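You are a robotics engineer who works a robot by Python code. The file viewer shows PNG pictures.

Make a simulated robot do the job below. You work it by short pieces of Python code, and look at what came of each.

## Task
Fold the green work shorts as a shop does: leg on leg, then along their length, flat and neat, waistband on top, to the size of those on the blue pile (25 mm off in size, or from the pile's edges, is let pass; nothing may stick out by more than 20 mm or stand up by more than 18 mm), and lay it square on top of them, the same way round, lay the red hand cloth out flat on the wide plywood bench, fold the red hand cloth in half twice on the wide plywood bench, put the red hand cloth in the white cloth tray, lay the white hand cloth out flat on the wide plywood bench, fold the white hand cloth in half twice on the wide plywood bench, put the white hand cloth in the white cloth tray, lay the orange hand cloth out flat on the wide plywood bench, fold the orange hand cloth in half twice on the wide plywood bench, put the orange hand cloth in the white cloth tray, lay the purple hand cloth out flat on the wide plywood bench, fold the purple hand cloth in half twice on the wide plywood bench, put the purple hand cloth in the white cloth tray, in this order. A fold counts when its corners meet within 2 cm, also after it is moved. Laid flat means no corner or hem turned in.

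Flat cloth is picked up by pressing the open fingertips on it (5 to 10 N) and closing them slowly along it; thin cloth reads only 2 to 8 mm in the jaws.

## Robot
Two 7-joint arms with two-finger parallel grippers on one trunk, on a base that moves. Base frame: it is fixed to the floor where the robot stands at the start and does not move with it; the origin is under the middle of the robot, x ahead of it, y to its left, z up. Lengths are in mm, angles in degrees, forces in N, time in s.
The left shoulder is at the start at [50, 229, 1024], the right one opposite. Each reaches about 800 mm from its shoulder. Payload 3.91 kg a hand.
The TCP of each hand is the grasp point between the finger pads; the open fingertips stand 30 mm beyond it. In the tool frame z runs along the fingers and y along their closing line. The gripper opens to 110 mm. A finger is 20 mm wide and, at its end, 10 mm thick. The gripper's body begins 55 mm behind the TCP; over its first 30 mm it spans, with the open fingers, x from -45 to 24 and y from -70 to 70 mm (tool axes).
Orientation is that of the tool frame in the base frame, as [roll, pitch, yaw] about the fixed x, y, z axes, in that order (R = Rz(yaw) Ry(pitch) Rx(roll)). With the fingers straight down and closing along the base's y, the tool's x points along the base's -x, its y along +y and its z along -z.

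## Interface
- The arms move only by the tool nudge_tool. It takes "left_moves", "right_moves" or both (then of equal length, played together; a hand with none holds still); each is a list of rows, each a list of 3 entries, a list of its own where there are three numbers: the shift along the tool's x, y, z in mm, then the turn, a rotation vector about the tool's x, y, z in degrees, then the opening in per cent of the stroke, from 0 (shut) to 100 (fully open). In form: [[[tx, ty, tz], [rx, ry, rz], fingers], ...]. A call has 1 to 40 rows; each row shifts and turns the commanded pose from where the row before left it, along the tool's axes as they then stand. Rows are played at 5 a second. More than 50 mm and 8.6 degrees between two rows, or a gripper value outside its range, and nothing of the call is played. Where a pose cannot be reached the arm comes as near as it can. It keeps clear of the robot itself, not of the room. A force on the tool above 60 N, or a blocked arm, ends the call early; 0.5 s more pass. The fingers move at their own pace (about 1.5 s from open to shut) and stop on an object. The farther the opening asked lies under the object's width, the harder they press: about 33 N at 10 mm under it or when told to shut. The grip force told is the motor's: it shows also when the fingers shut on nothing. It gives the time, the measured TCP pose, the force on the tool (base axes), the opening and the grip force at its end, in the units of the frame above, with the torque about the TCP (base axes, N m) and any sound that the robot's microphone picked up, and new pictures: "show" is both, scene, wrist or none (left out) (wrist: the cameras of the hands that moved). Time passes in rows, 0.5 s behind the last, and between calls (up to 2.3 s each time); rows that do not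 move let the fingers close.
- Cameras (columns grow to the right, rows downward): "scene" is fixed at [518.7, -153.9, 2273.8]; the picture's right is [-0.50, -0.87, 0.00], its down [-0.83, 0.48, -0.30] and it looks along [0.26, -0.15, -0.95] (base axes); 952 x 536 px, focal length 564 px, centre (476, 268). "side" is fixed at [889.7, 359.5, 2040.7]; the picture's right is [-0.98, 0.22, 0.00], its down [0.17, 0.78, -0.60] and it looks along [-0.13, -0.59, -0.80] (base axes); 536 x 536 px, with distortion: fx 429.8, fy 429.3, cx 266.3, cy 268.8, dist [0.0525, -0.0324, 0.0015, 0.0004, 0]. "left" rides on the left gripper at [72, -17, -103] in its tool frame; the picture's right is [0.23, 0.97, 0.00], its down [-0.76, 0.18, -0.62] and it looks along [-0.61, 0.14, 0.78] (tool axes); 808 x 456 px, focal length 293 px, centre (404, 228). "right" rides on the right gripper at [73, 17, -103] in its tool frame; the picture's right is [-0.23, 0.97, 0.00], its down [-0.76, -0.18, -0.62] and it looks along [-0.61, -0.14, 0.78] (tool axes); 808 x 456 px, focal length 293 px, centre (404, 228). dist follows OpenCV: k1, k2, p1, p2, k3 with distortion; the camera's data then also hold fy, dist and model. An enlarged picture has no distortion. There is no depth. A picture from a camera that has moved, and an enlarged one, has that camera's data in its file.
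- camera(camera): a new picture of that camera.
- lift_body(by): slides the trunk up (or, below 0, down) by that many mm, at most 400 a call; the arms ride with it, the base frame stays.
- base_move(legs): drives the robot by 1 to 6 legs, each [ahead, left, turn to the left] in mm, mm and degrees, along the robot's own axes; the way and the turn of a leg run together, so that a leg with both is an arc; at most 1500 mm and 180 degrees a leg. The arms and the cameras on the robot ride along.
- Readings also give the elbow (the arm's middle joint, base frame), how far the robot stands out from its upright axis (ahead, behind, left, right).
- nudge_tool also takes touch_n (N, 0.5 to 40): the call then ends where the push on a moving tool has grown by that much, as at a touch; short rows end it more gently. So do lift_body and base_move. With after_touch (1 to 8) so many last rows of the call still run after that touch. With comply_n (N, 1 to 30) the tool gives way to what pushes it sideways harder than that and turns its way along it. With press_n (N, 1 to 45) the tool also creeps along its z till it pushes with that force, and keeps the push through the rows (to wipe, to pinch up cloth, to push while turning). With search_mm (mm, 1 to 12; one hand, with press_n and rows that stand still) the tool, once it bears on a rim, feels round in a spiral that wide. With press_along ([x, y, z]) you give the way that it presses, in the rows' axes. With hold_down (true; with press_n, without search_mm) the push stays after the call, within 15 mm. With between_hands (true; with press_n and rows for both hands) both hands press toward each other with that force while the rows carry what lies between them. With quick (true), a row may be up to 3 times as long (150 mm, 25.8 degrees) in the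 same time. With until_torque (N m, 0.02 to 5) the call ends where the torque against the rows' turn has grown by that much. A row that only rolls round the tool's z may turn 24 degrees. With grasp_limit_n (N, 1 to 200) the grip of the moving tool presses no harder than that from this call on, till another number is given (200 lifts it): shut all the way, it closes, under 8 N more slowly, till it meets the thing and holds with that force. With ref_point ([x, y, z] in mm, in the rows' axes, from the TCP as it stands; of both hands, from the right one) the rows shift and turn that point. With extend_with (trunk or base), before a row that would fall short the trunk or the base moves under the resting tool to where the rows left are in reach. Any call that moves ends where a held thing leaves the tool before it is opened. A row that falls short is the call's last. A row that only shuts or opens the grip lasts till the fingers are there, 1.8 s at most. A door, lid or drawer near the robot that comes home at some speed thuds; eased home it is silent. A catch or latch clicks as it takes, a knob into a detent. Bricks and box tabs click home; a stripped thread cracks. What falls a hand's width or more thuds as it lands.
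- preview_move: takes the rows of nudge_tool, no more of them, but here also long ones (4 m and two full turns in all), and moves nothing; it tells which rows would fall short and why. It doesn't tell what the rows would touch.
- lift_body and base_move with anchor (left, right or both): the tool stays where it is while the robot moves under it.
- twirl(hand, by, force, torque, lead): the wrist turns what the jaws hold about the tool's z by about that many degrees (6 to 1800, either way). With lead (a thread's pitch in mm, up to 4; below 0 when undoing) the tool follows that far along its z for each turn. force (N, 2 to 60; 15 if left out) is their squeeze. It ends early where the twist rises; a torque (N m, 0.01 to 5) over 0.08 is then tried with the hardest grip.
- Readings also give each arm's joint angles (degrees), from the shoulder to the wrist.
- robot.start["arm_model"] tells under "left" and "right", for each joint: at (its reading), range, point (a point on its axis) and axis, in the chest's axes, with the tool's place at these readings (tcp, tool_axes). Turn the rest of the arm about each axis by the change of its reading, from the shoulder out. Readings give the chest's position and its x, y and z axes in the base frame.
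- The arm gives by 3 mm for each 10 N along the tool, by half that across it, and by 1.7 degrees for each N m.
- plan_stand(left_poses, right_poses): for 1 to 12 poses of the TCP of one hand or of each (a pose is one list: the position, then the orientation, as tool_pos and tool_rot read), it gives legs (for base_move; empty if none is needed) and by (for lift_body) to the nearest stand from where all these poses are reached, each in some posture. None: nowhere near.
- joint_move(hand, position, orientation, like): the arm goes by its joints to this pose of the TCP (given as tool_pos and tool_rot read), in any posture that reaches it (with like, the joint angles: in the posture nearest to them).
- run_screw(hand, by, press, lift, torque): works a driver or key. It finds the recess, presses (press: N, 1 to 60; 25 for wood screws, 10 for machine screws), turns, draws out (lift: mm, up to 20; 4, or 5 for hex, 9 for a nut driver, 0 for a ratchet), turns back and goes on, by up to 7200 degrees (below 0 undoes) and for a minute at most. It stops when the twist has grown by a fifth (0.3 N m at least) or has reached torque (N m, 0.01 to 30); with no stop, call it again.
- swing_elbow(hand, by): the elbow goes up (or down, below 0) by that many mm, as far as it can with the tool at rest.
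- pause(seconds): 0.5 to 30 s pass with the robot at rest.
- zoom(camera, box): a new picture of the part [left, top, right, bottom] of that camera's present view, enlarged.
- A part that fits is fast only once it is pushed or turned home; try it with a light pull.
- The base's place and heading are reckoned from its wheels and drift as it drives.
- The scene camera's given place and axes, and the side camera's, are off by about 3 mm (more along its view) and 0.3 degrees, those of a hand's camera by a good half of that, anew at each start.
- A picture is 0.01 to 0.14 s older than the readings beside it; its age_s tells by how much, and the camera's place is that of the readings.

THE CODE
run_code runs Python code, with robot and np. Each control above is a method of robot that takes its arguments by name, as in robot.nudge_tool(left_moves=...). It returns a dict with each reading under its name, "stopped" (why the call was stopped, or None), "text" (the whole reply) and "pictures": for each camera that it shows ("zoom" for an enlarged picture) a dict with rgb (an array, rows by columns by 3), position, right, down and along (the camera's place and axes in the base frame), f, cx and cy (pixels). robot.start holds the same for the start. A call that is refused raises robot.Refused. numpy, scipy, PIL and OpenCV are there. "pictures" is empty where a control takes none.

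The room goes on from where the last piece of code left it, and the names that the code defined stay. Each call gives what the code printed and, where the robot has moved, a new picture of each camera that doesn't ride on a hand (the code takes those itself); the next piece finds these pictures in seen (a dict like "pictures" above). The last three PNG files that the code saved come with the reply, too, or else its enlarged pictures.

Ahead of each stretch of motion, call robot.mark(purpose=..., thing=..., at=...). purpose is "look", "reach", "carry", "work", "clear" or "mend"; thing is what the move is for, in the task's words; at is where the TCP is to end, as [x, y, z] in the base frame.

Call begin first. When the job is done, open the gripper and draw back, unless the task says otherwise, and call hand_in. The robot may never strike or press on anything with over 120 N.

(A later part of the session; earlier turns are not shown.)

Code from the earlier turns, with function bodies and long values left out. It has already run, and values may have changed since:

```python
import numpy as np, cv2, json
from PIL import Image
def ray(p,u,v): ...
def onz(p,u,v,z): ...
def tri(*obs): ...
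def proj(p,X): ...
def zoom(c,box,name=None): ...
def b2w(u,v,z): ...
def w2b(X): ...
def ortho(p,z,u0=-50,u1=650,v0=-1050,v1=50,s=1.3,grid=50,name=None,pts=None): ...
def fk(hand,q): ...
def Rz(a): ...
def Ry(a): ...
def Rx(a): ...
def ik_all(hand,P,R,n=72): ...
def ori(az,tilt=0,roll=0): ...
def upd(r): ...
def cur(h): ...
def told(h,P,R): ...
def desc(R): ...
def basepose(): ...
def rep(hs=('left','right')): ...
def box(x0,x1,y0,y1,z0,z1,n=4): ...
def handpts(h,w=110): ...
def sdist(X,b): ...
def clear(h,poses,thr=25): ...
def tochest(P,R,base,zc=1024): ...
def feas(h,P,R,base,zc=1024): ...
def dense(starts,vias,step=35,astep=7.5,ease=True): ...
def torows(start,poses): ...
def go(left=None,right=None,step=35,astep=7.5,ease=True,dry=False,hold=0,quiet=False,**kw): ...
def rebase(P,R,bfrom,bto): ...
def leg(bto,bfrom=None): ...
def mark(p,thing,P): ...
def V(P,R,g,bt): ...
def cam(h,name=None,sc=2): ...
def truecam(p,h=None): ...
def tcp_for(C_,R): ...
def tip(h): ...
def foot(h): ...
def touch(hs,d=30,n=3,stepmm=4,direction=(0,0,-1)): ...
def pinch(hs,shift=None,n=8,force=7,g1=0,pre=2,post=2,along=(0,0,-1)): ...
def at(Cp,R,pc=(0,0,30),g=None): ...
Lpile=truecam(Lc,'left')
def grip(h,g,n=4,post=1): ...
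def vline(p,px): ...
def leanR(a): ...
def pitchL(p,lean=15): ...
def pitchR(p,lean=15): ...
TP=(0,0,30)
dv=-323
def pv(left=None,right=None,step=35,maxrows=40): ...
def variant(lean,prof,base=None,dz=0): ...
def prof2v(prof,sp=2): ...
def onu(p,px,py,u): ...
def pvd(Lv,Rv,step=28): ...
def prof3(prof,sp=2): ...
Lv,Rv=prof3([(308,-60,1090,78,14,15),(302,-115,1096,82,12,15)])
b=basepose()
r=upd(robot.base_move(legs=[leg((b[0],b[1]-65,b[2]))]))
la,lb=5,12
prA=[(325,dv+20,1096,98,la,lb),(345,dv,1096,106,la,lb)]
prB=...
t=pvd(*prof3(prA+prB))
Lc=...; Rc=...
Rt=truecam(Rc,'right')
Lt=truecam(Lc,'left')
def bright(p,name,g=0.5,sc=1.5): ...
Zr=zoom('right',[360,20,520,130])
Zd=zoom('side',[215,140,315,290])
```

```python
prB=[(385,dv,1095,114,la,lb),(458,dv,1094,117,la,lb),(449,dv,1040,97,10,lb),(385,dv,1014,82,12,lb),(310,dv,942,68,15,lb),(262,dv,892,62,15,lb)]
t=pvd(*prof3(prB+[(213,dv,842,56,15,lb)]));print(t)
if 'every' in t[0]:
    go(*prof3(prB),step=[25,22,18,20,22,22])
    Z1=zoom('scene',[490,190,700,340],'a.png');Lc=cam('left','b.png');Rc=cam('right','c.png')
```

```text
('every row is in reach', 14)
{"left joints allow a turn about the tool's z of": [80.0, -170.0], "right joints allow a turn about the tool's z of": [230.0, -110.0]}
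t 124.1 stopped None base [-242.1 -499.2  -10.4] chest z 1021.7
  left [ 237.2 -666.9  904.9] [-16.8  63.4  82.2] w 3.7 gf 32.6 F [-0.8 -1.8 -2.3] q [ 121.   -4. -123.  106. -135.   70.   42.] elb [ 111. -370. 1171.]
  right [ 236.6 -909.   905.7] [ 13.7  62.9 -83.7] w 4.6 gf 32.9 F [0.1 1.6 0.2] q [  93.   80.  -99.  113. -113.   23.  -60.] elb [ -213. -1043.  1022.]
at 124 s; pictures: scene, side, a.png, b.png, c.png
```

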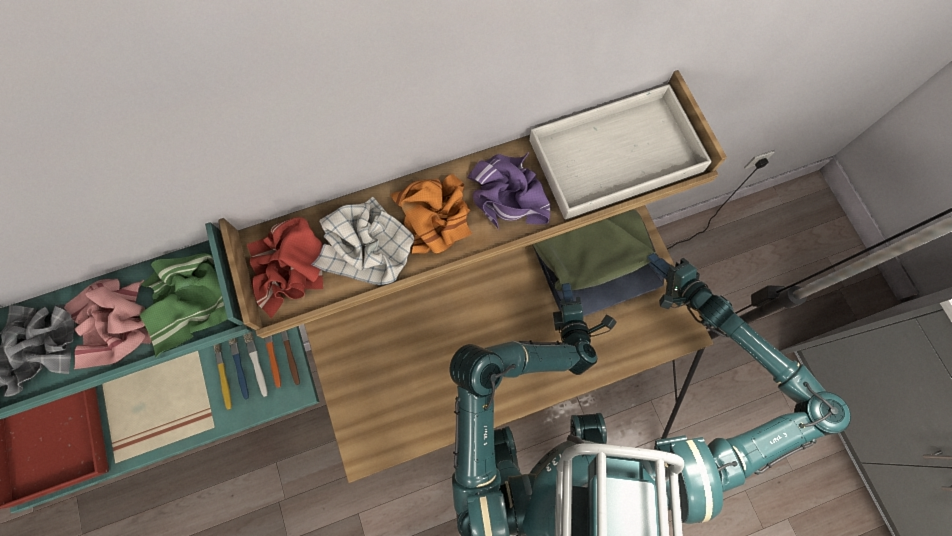

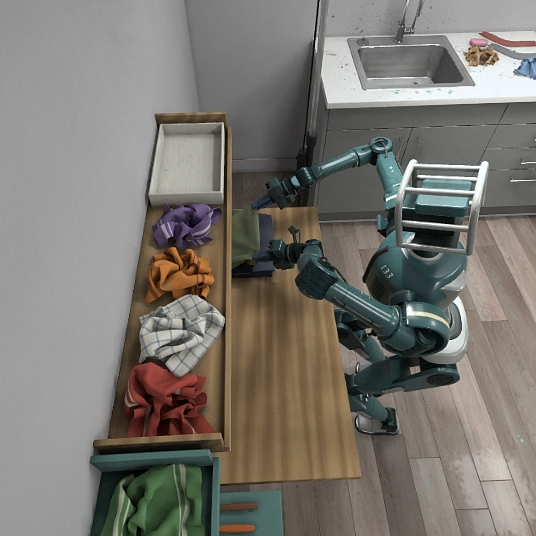

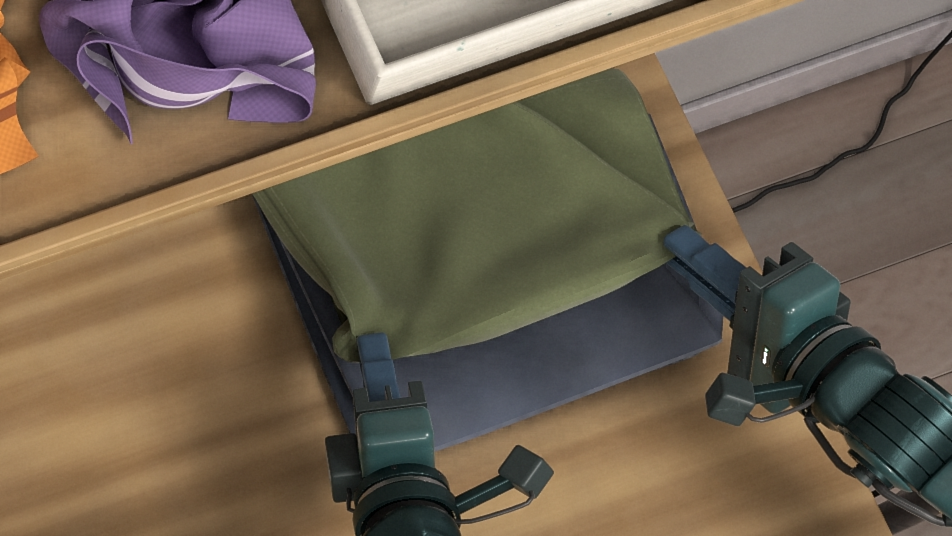

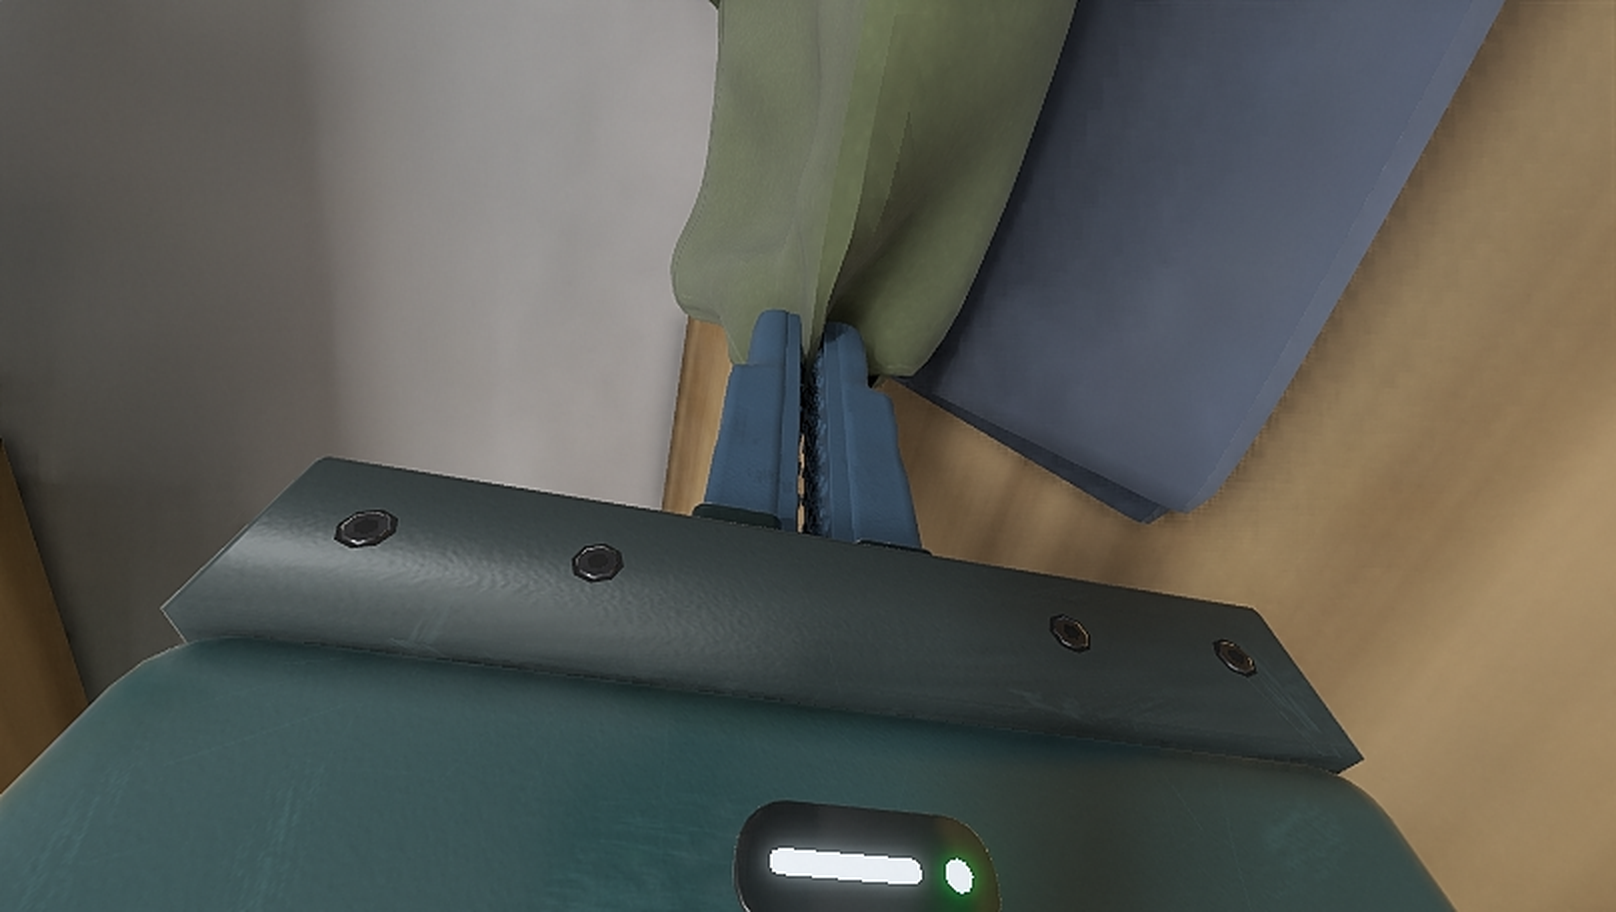

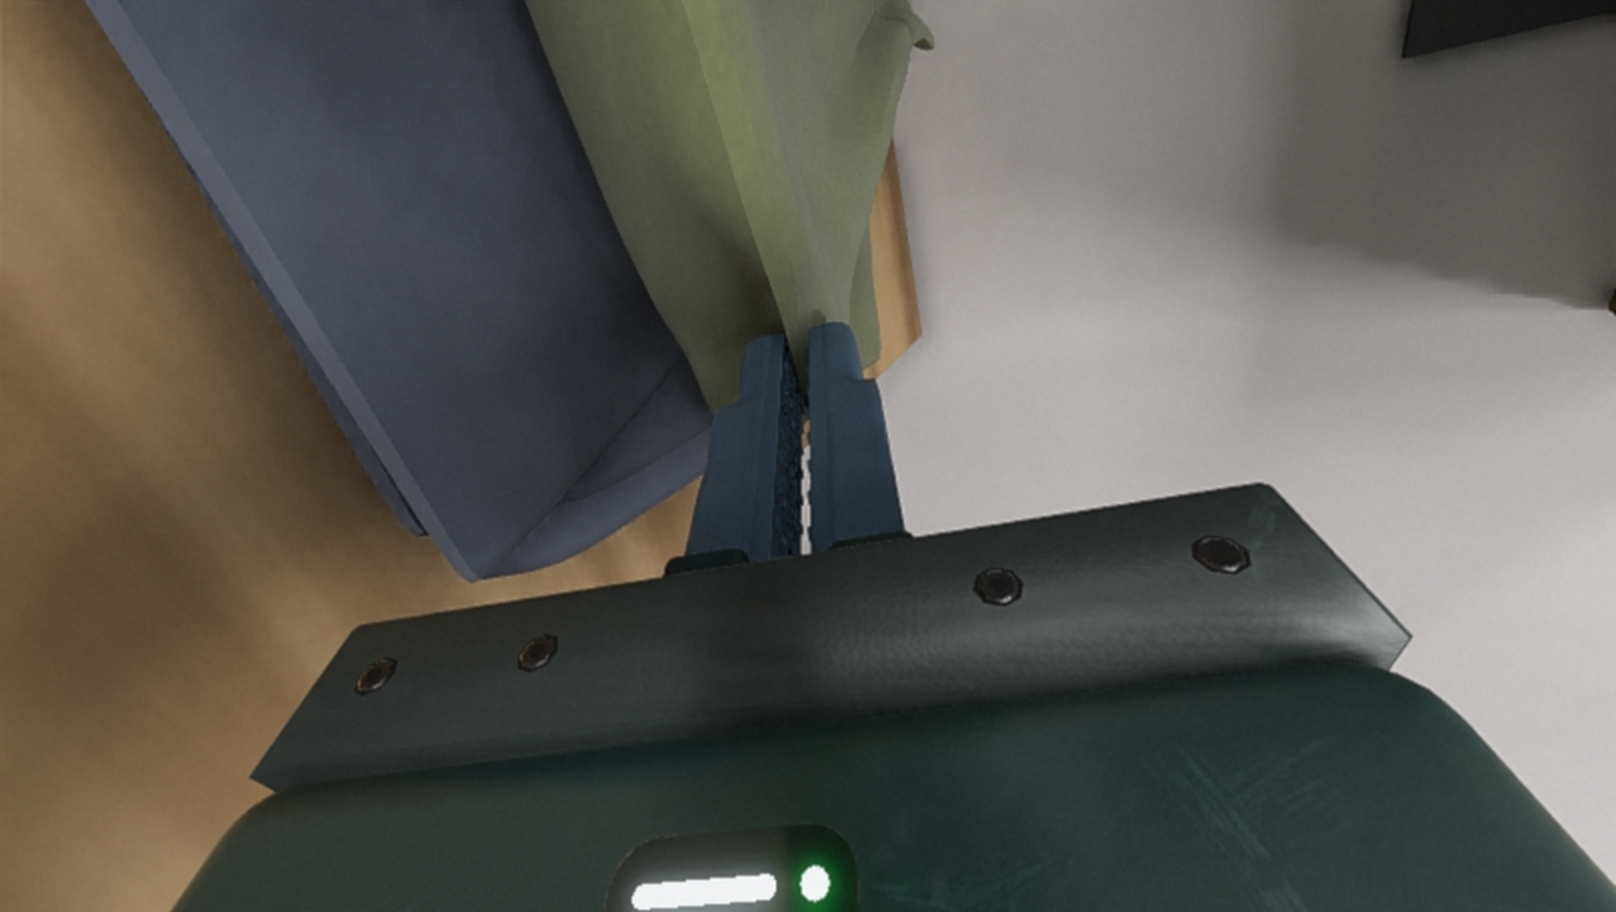

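```python
Rt=truecam(Rc,'right');Lt=truecam(Lc,'left')
print('L: FL',w2b(onz(Lt,1185/2,513/2,820)),'edge',w2b(onz(Lt,1500/2,2/2,820)))
print('R: FR',w2b(onz(Rt,472/2,581/2,820)),'edge',w2b(onz(Rt,88/2,2/2,820)))
print(tip('left'),tip('right'))
ortho(Z1,895,u0=150,u1=450,v0=-1020,v1=-600,s=2.5,grid=20,name='a.png',pts=[tip('left')[:2],tip('right')[:2]])
ortho(Z1,828,u0=150,u1=450,v0=-1020,v1=-600,s=2.5,grid=20,name='b.png');
```

```text
L: FL [ 192.2 -663.8  820. ] edge [ 187.4 -767.1  820. ]
R: FR [ 193.  -935.1  820. ] edge [ 188.1 -809.4  820. ]
[ 262.8 -674.7  891.5] [ 262.6 -902.7  892.1]
at 124 s; pictures: a.png, b.png
```

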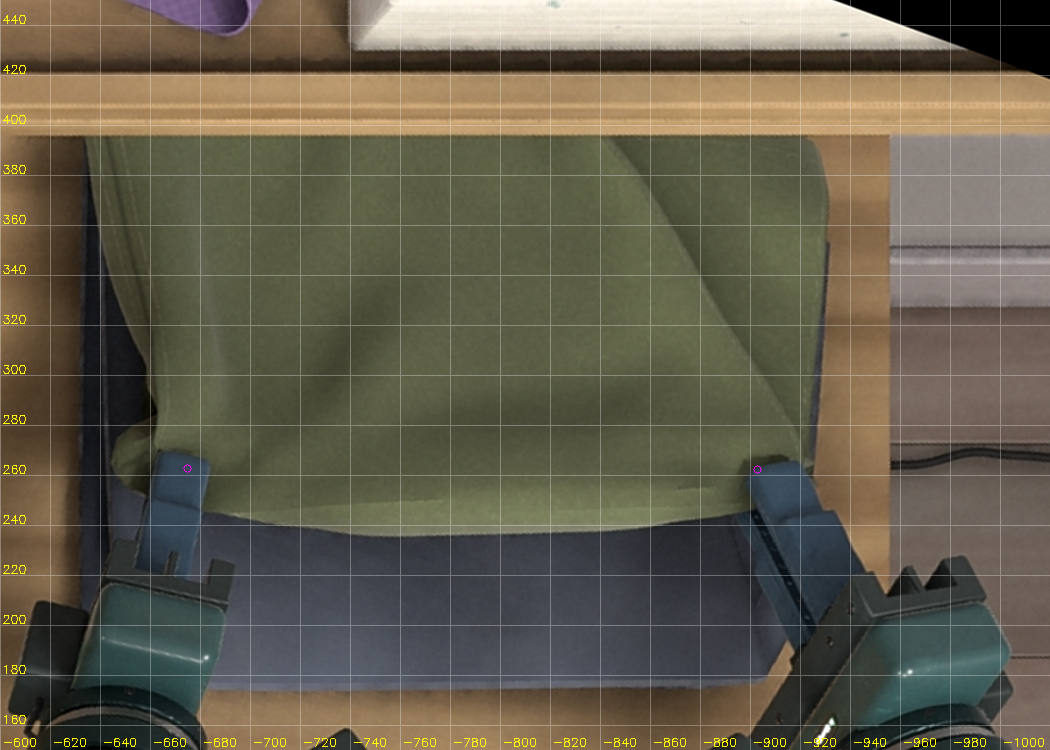

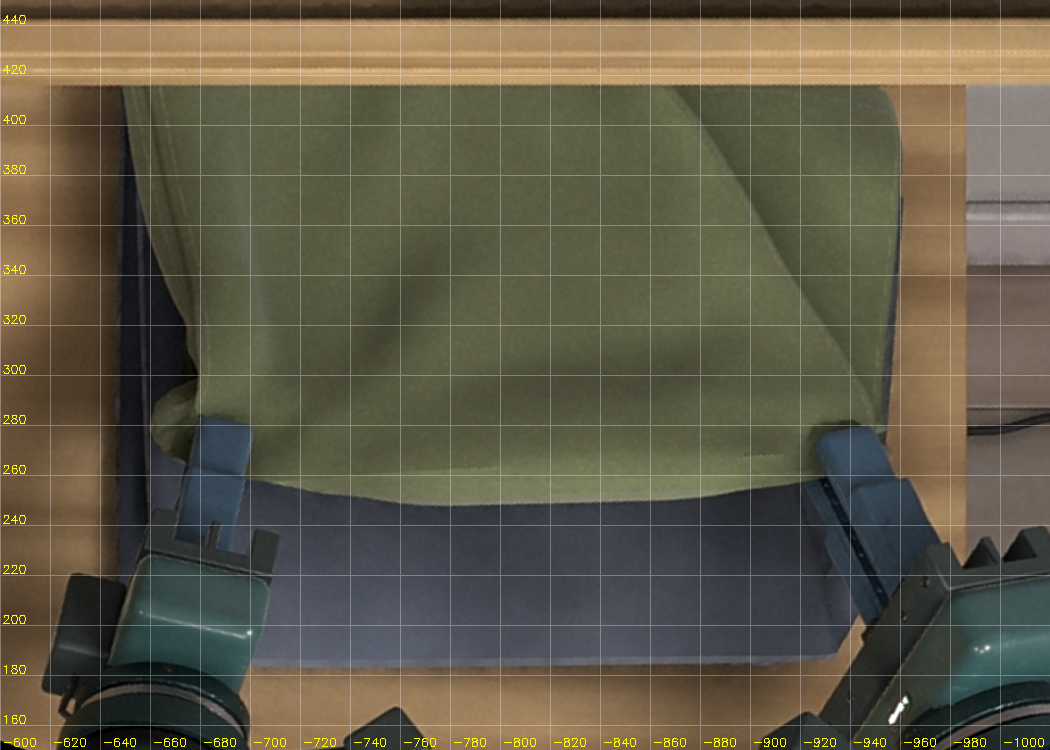

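```python
Lv,Rv=prof3([(232,dv-3,858,58,15,lb),(212,dv-4,843,56,15,lb)])
print(pvd(Lv,Rv))
go(Lv,Rv,step=12)
Z0=zoom('scene',[490,190,700,340])
PL,RL=cur('left');PR,RR_=cur('right')
mark('clear','green work shorts',[150,-660,920])
Lv=[(PL+[0,0,3],RL,17),(PL+[-22,3,10],RL,20),(PL+[-45,8,25],RL,22),(np.array([175,-640,945.]),ori(-20,52,35),22)]
Rv=[(PR+[0,0,3],RR_,17),(PR+[-22,-3,10],RR_,20),(PR+[-45,-6,25],RR_,22),(np.array([165,-880,950.]),ori(15,45,-40),22)]
go(Lv,Rv,step=[0.7,10,15,28],dry=True)
```

```text
('every row is in reach', 99)
{"left joints allow a turn about the tool's z of": [70.0, -160.0], "right joints allow a turn about the tool's z of": [230.0, -110.0]}
t 126.5 stopped None base [-242.1 -499.2  -10.4] chest z 1021.5
  left [ 188.6 -671.9  862.7] [-17.5  58.   80.3] w 3.9 gf 32.8 F [-0.7 -0.3  4.1] q [ 118.   -8. -122.  110. -132.   73.   48.] elb [ 112. -392. 1153.]
  right [ 186.8 -912.5  860.2] [ 14.1  57.  -82.1] w 4.5 gf 32.9 F [1.7 2.1 0.9] q [  89.   87. -101.  119. -113.   24.  -62.] elb [ -250. -1044.  1017.]
rows 16 {'left': {('fing', 'pile'): (7, 4)}, 'right': {('fing', 'pile'): (5, 4)}}
every row is in reach
at 126 s; pictures: scene, side, 260_zoom.png
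```

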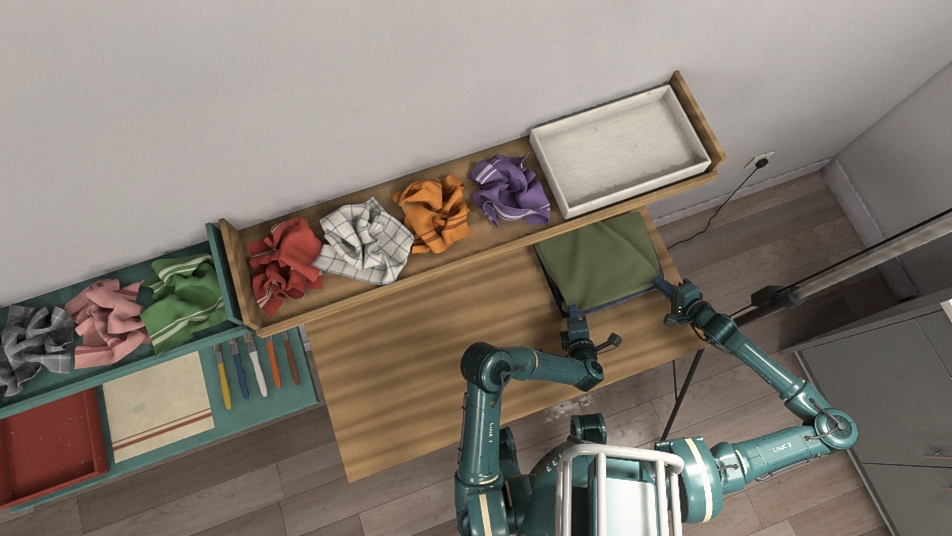

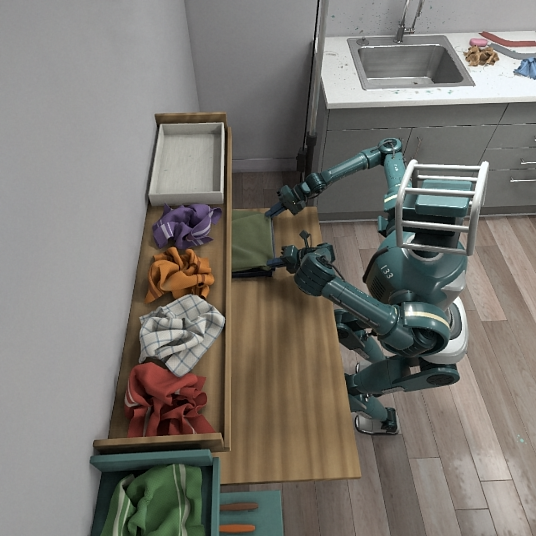

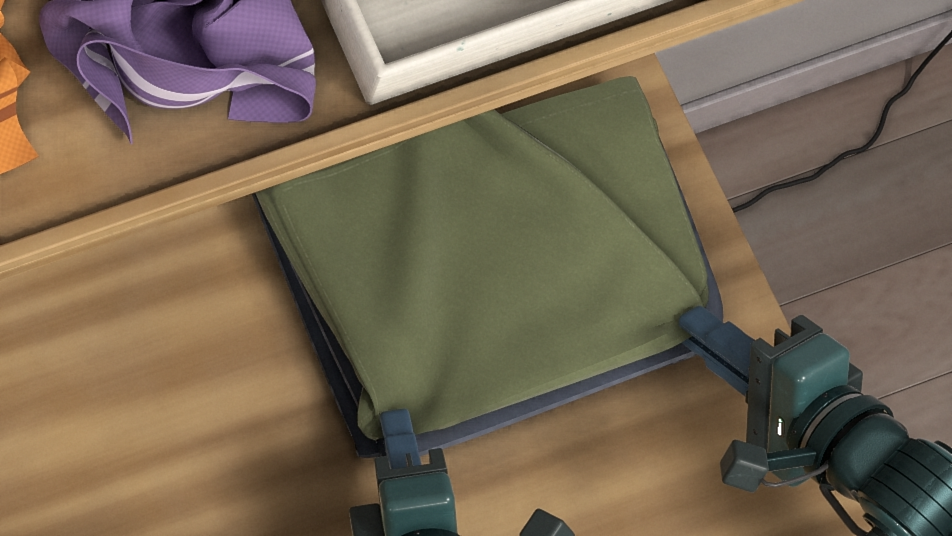

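```python
Lv=[(PL+[-4,0,12],RL,17),(PL+[-25,5,16],RL,19),(PL+[-48,10,30],RL,22),(np.array([175,-640,950.]),ori(-20,52,35),22)]
Rv=[(PR+[-4,0,8],RR_,17),(PR+[-25,-4,12],RR_,19),(PR+[-48,-7,27],RR_,22),(np.array([165,-880,955.]),ori(15,45,-40),22)]
go(Lv,Rv,step=[2.5,8,15,28])
Z1=zoom('scene',[490,190,700,340],'a.png');Lc=cam('left','b.png');Rc=cam('right','c.png')
```

```text
{"left joints allow a turn about the tool's z of": [260.0, -140.0], "right joints allow a turn about the tool's z of": [190.0, -150.0]}
t 130.7 stopped None base [-242.1 -499.2  -10.4] chest z 1022.5
  left [ 176.  -639.9  947.5] [-20.2  51.1  34.8] w 24.2 gf 0.0 F [-0.8 -0.2 -1.5] q [ 118.    8. -104.  117. -121.   78.   72.] elb [ 128. -308. 1165.]
  right [ 166.6 -881.1  955.7] [ 15.2  44.7 -40. ] w 25.1 gf 0.2 F [-0.   0.1  0. ] q [ 99.  83. -85. 123. -94.  58. -23.] elb [ -229. -1044.  1033.]
at 131 s; pictures: scene, side, a.png, b.png, c.png
```

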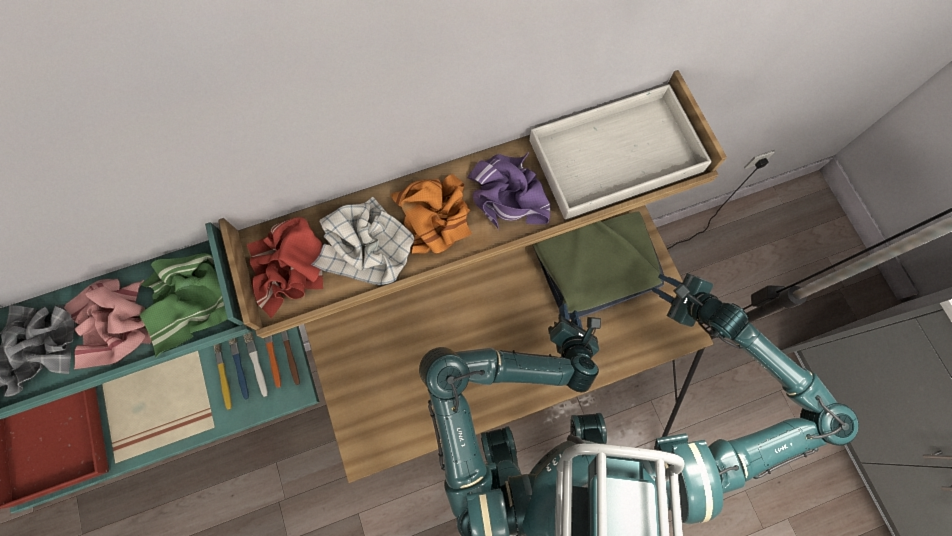

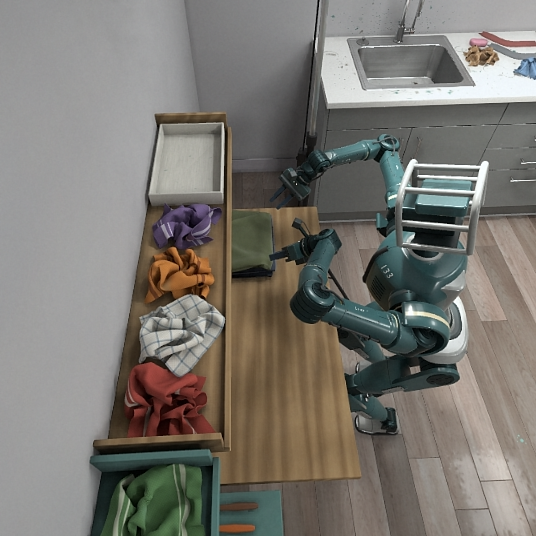

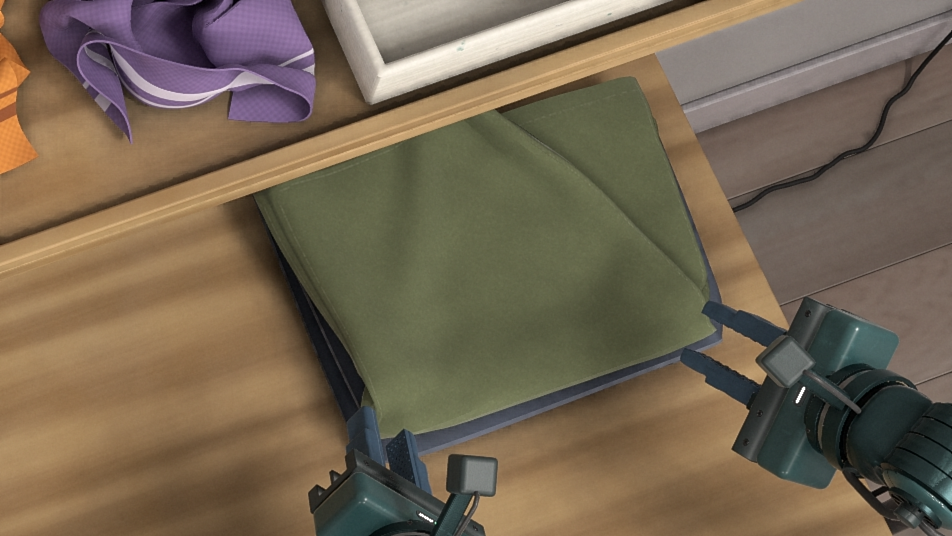

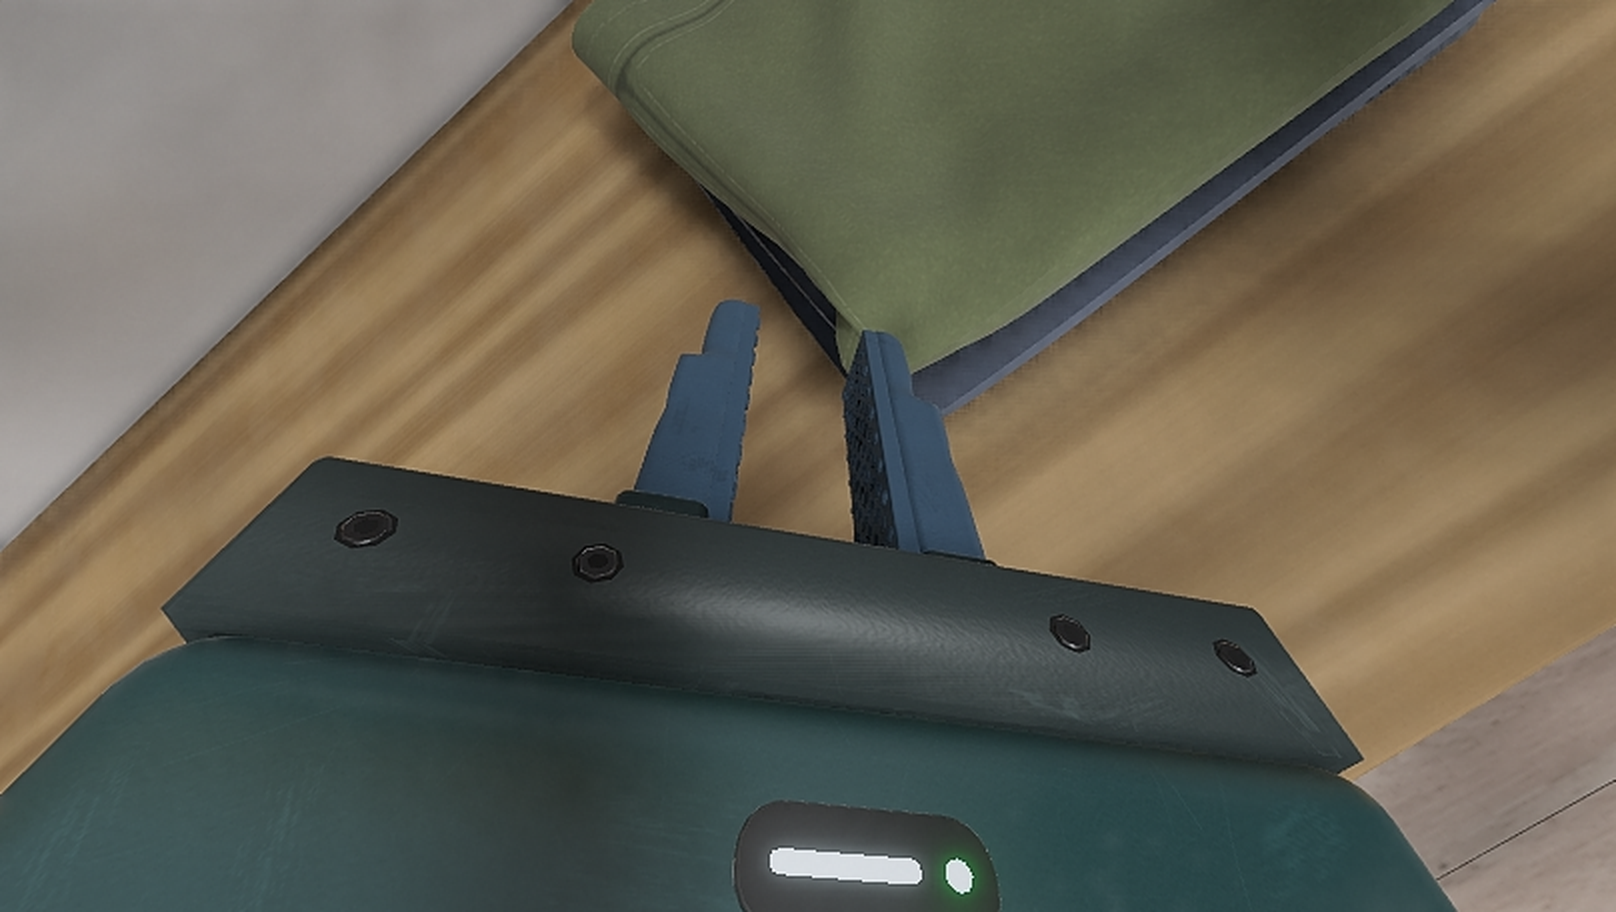

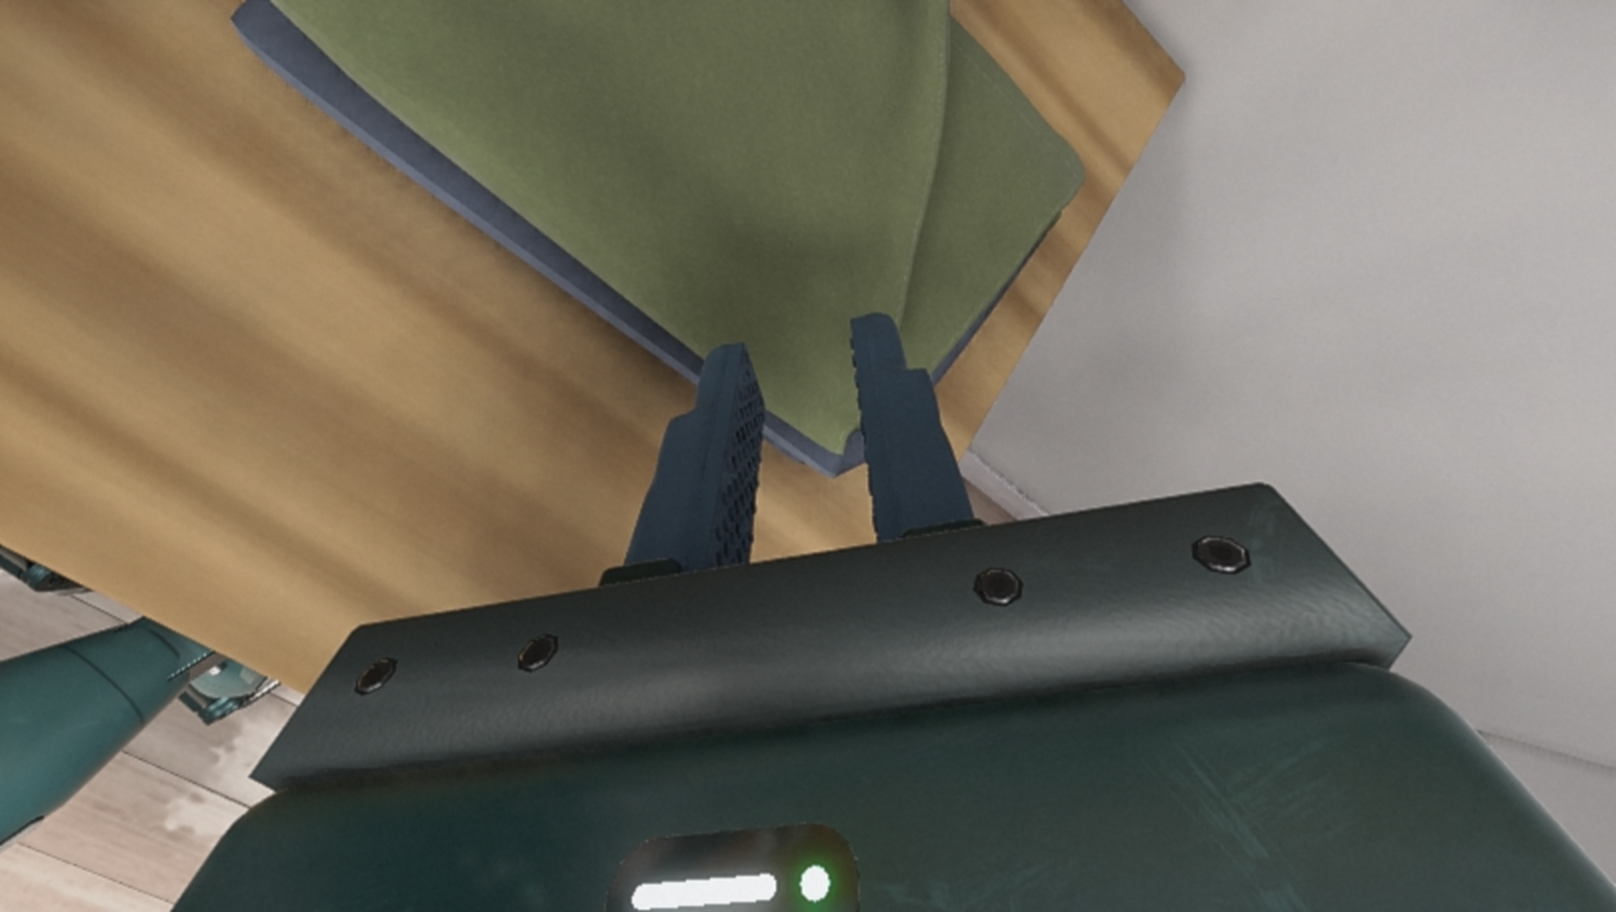

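```python
L1=truecam(Lc,'left');R1=truecam(Rc,'right')
Lv=[(np.array([225,-560,930.]),ori(-40,60,15),15),at([345,-540,862],ori(-62,74,0),TP,0)]
Rv=[(np.array([180,-860,965.]),ori(12,54,-20),15),(np.array([215,-830,975.]),ori(8,64,0),0)]
go(Lv,Rv,dry=True)
mark('look','green work shorts',Lv[-1][0])
go(Lv,Rv)
Lc=cam('left','a.png');Rc=cam('right','b.png');L2=truecam(Lc,'left');R2=truecam(Rc,'right')
Z1=zoom('scene',[490,190,700,340]);ortho(Z1,838,u0=150,u1=450,v0=-1020,v1=-600,s=2.5,grid=20,name='c.png');
```

```text
rows 9 {'left': {('body', 'bench'): (23, 8)}, 'right': {}}
every row is in reach
{"left joints allow a turn about the tool's z of": [240.0, -180.0], "right joints allow a turn about the tool's z of": [120.0, -240.0]}
t 133.0 stopped None base [-242.1 -499.2  -10.4] chest z 1021.3
  left [ 332.  -514.9  870.7] [-62.   73.8   0. ] w 0.0 gf 25.8 F [-1.   0.4 -1.9] q [  87.   51. -104.  102. -154.    1.   58.] elb [ 101.  -96. 1006.]
  right [ 214.8 -830.5  974.6] [ 7.9 63.8  0.2] w 0.0 gf 25.9 F [0.2 0.1 0.6] q [  96.   76.  -88.  129. -130.   46.   53.] elb [ -188. -1041.  1031.]
at 133 s; pictures: scene, side, a.png, b.png, c.png
```

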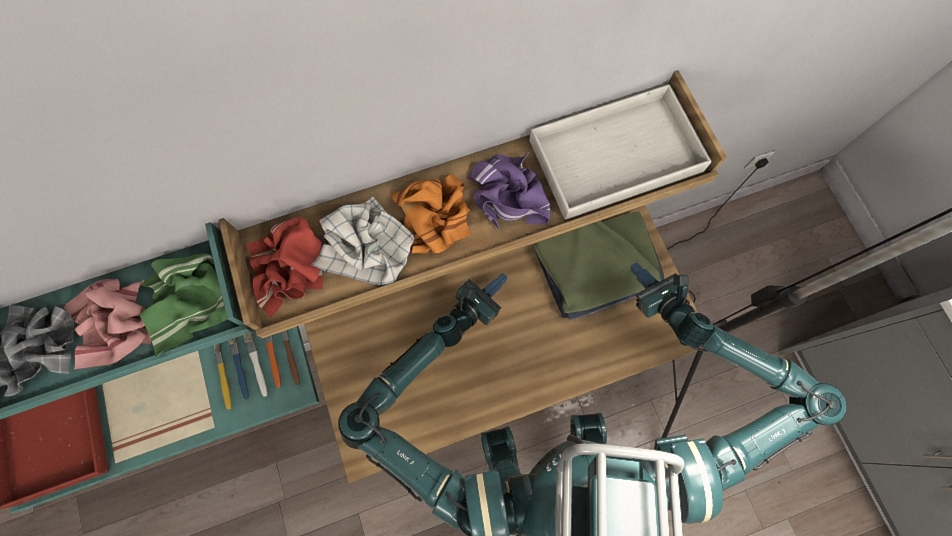

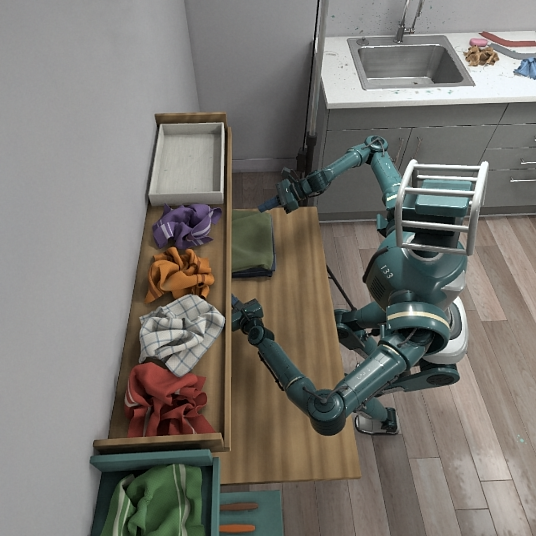

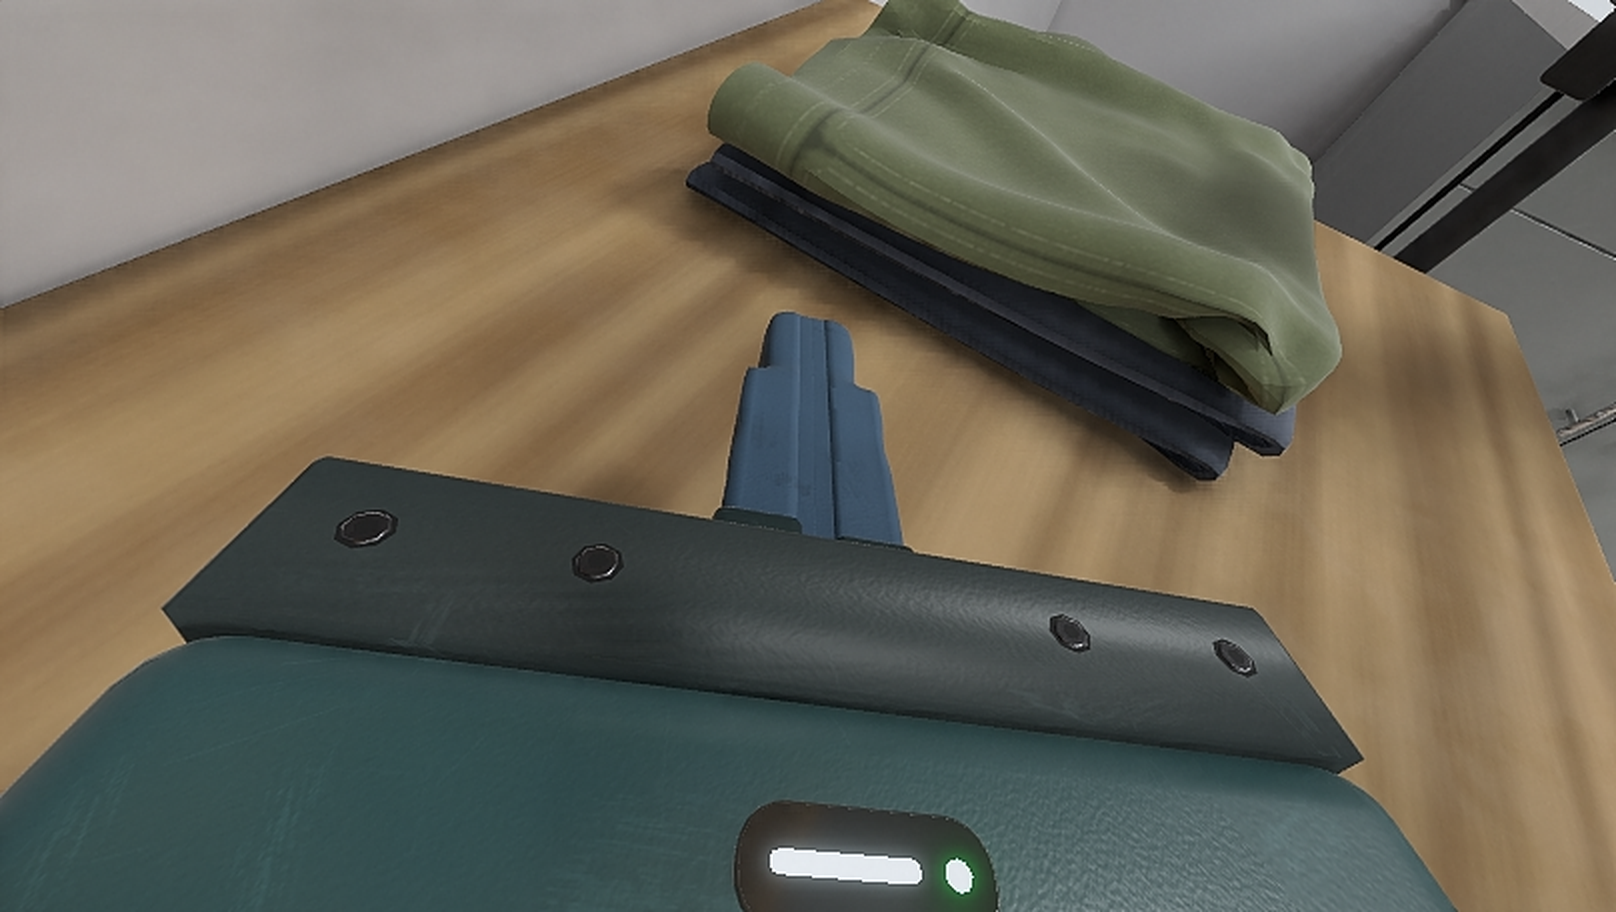

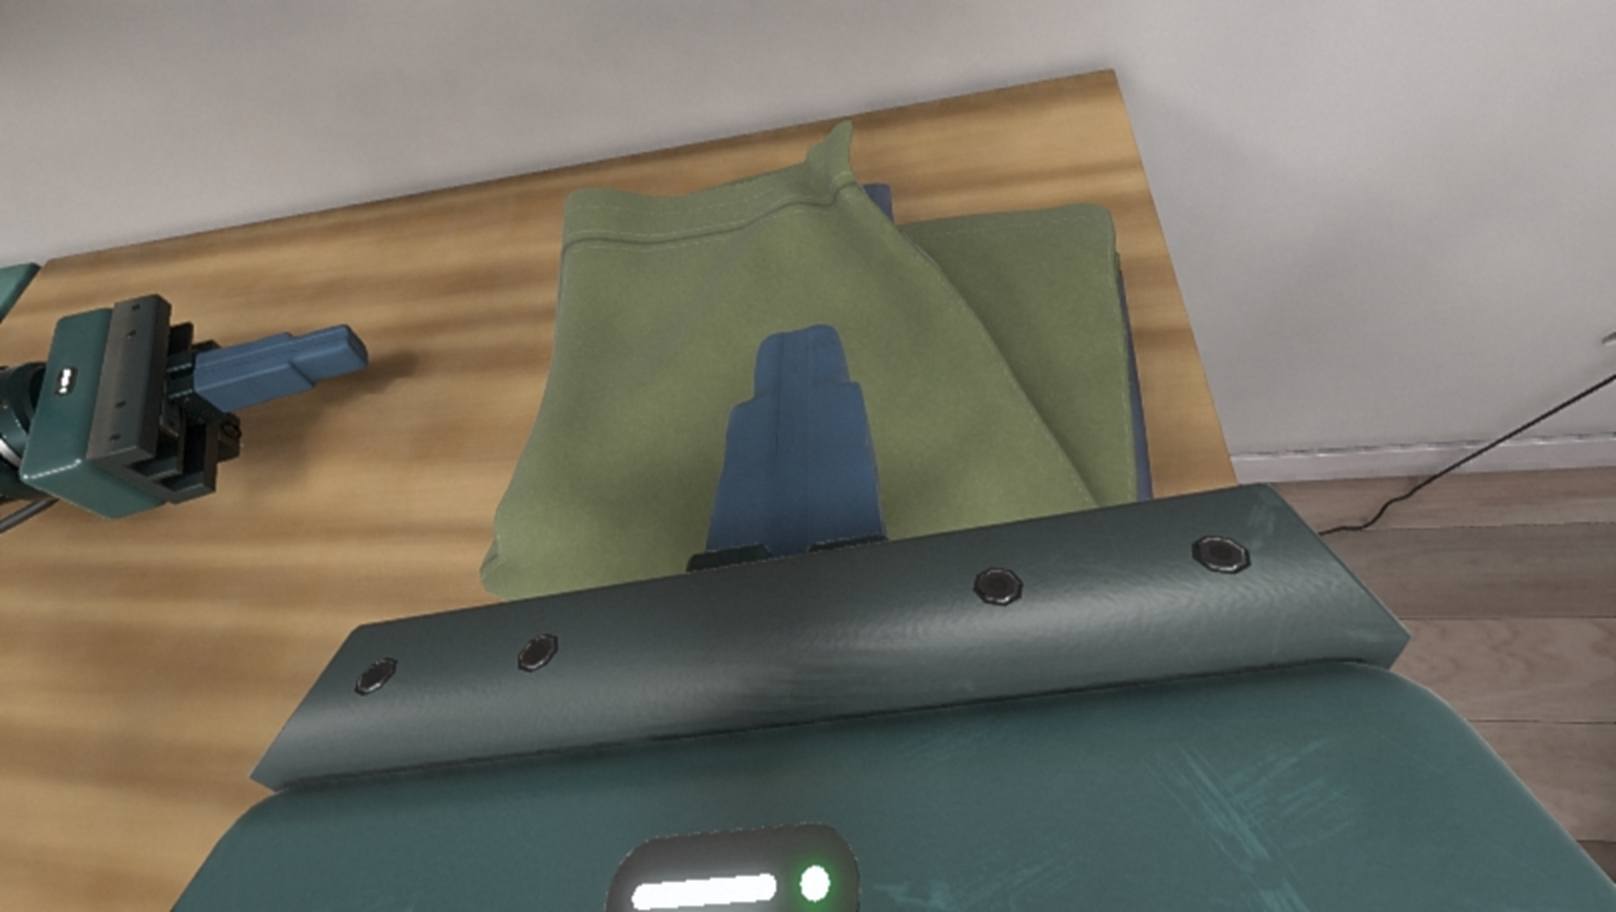

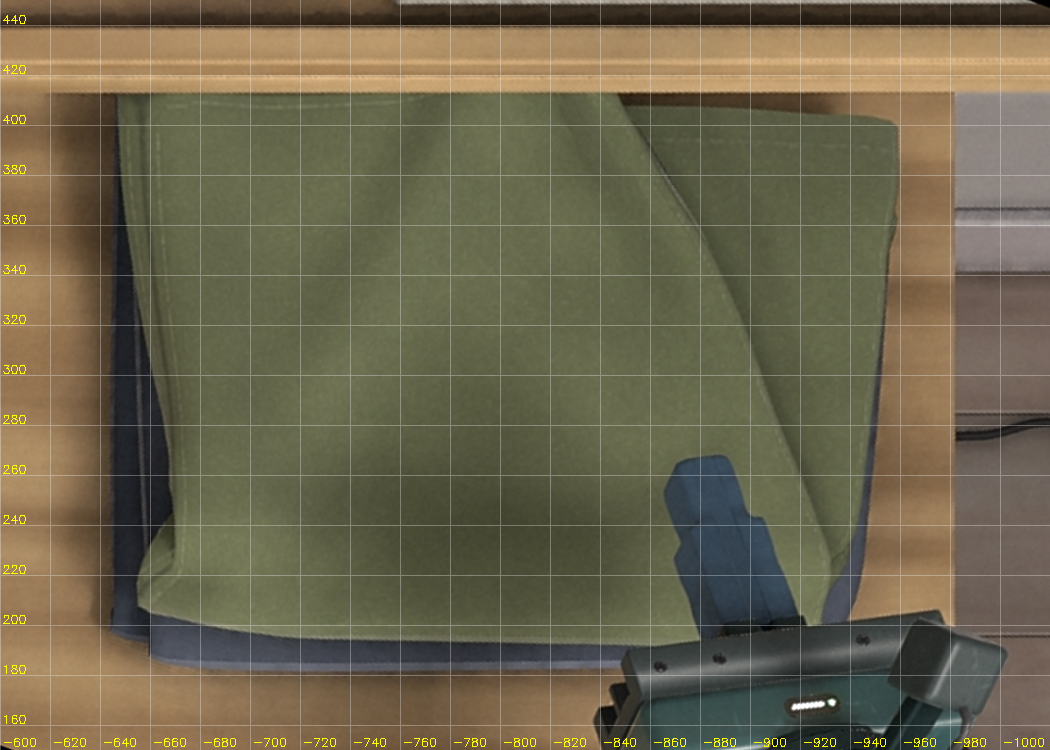

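```python
ZL=truecam(zoom('left',[330,0,690,220],'a.png'),'left')
ZR=truecam(zoom('right',[230,40,590,300],'b.png'),'right')
Zd=zoom('side',[222,205,292,285])
Image.fromarray(Zd['rgb']).resize((900,900),Image.LANCZOS).save('c.png')
for nm,l,r_ in [('band seam corner',(960,12),(850,180)),('band seam loop',(842,112),(578,242)),('loop back top',(755,63),(580,189)),('crotch',(1265,325),(497,515))]:
    X,e=tri((L2,l[0]/2,l[1]/2),(R2,r_[0]/2,r_[1]/2));print(nm,w2b(X),e)
print([w2b(onz(R2,424,61,z_)) for z_ in(840,850,860,870)])
```

```text
band seam corner [ 419.3 -822.8  864.5] [0.1, 0.1]
band seam loop [ 404.9 -663.2  862.4] [0.0, 0.0]
loop back top [ 444.1 -658.3  865.7] [0.4, 0.4]
crotch [ 235.1 -661.5  867.6] [1.5, 1.5]
[array([ 499.3, -817.6,  840. ]), array([ 485.4, -819.2,  850. ]), array([ 471.5, -820.8,  860. ]), array([ 457.5, -822.3,  870. ])]
at 133 s; pictures: a.png, b.png, c.png
```

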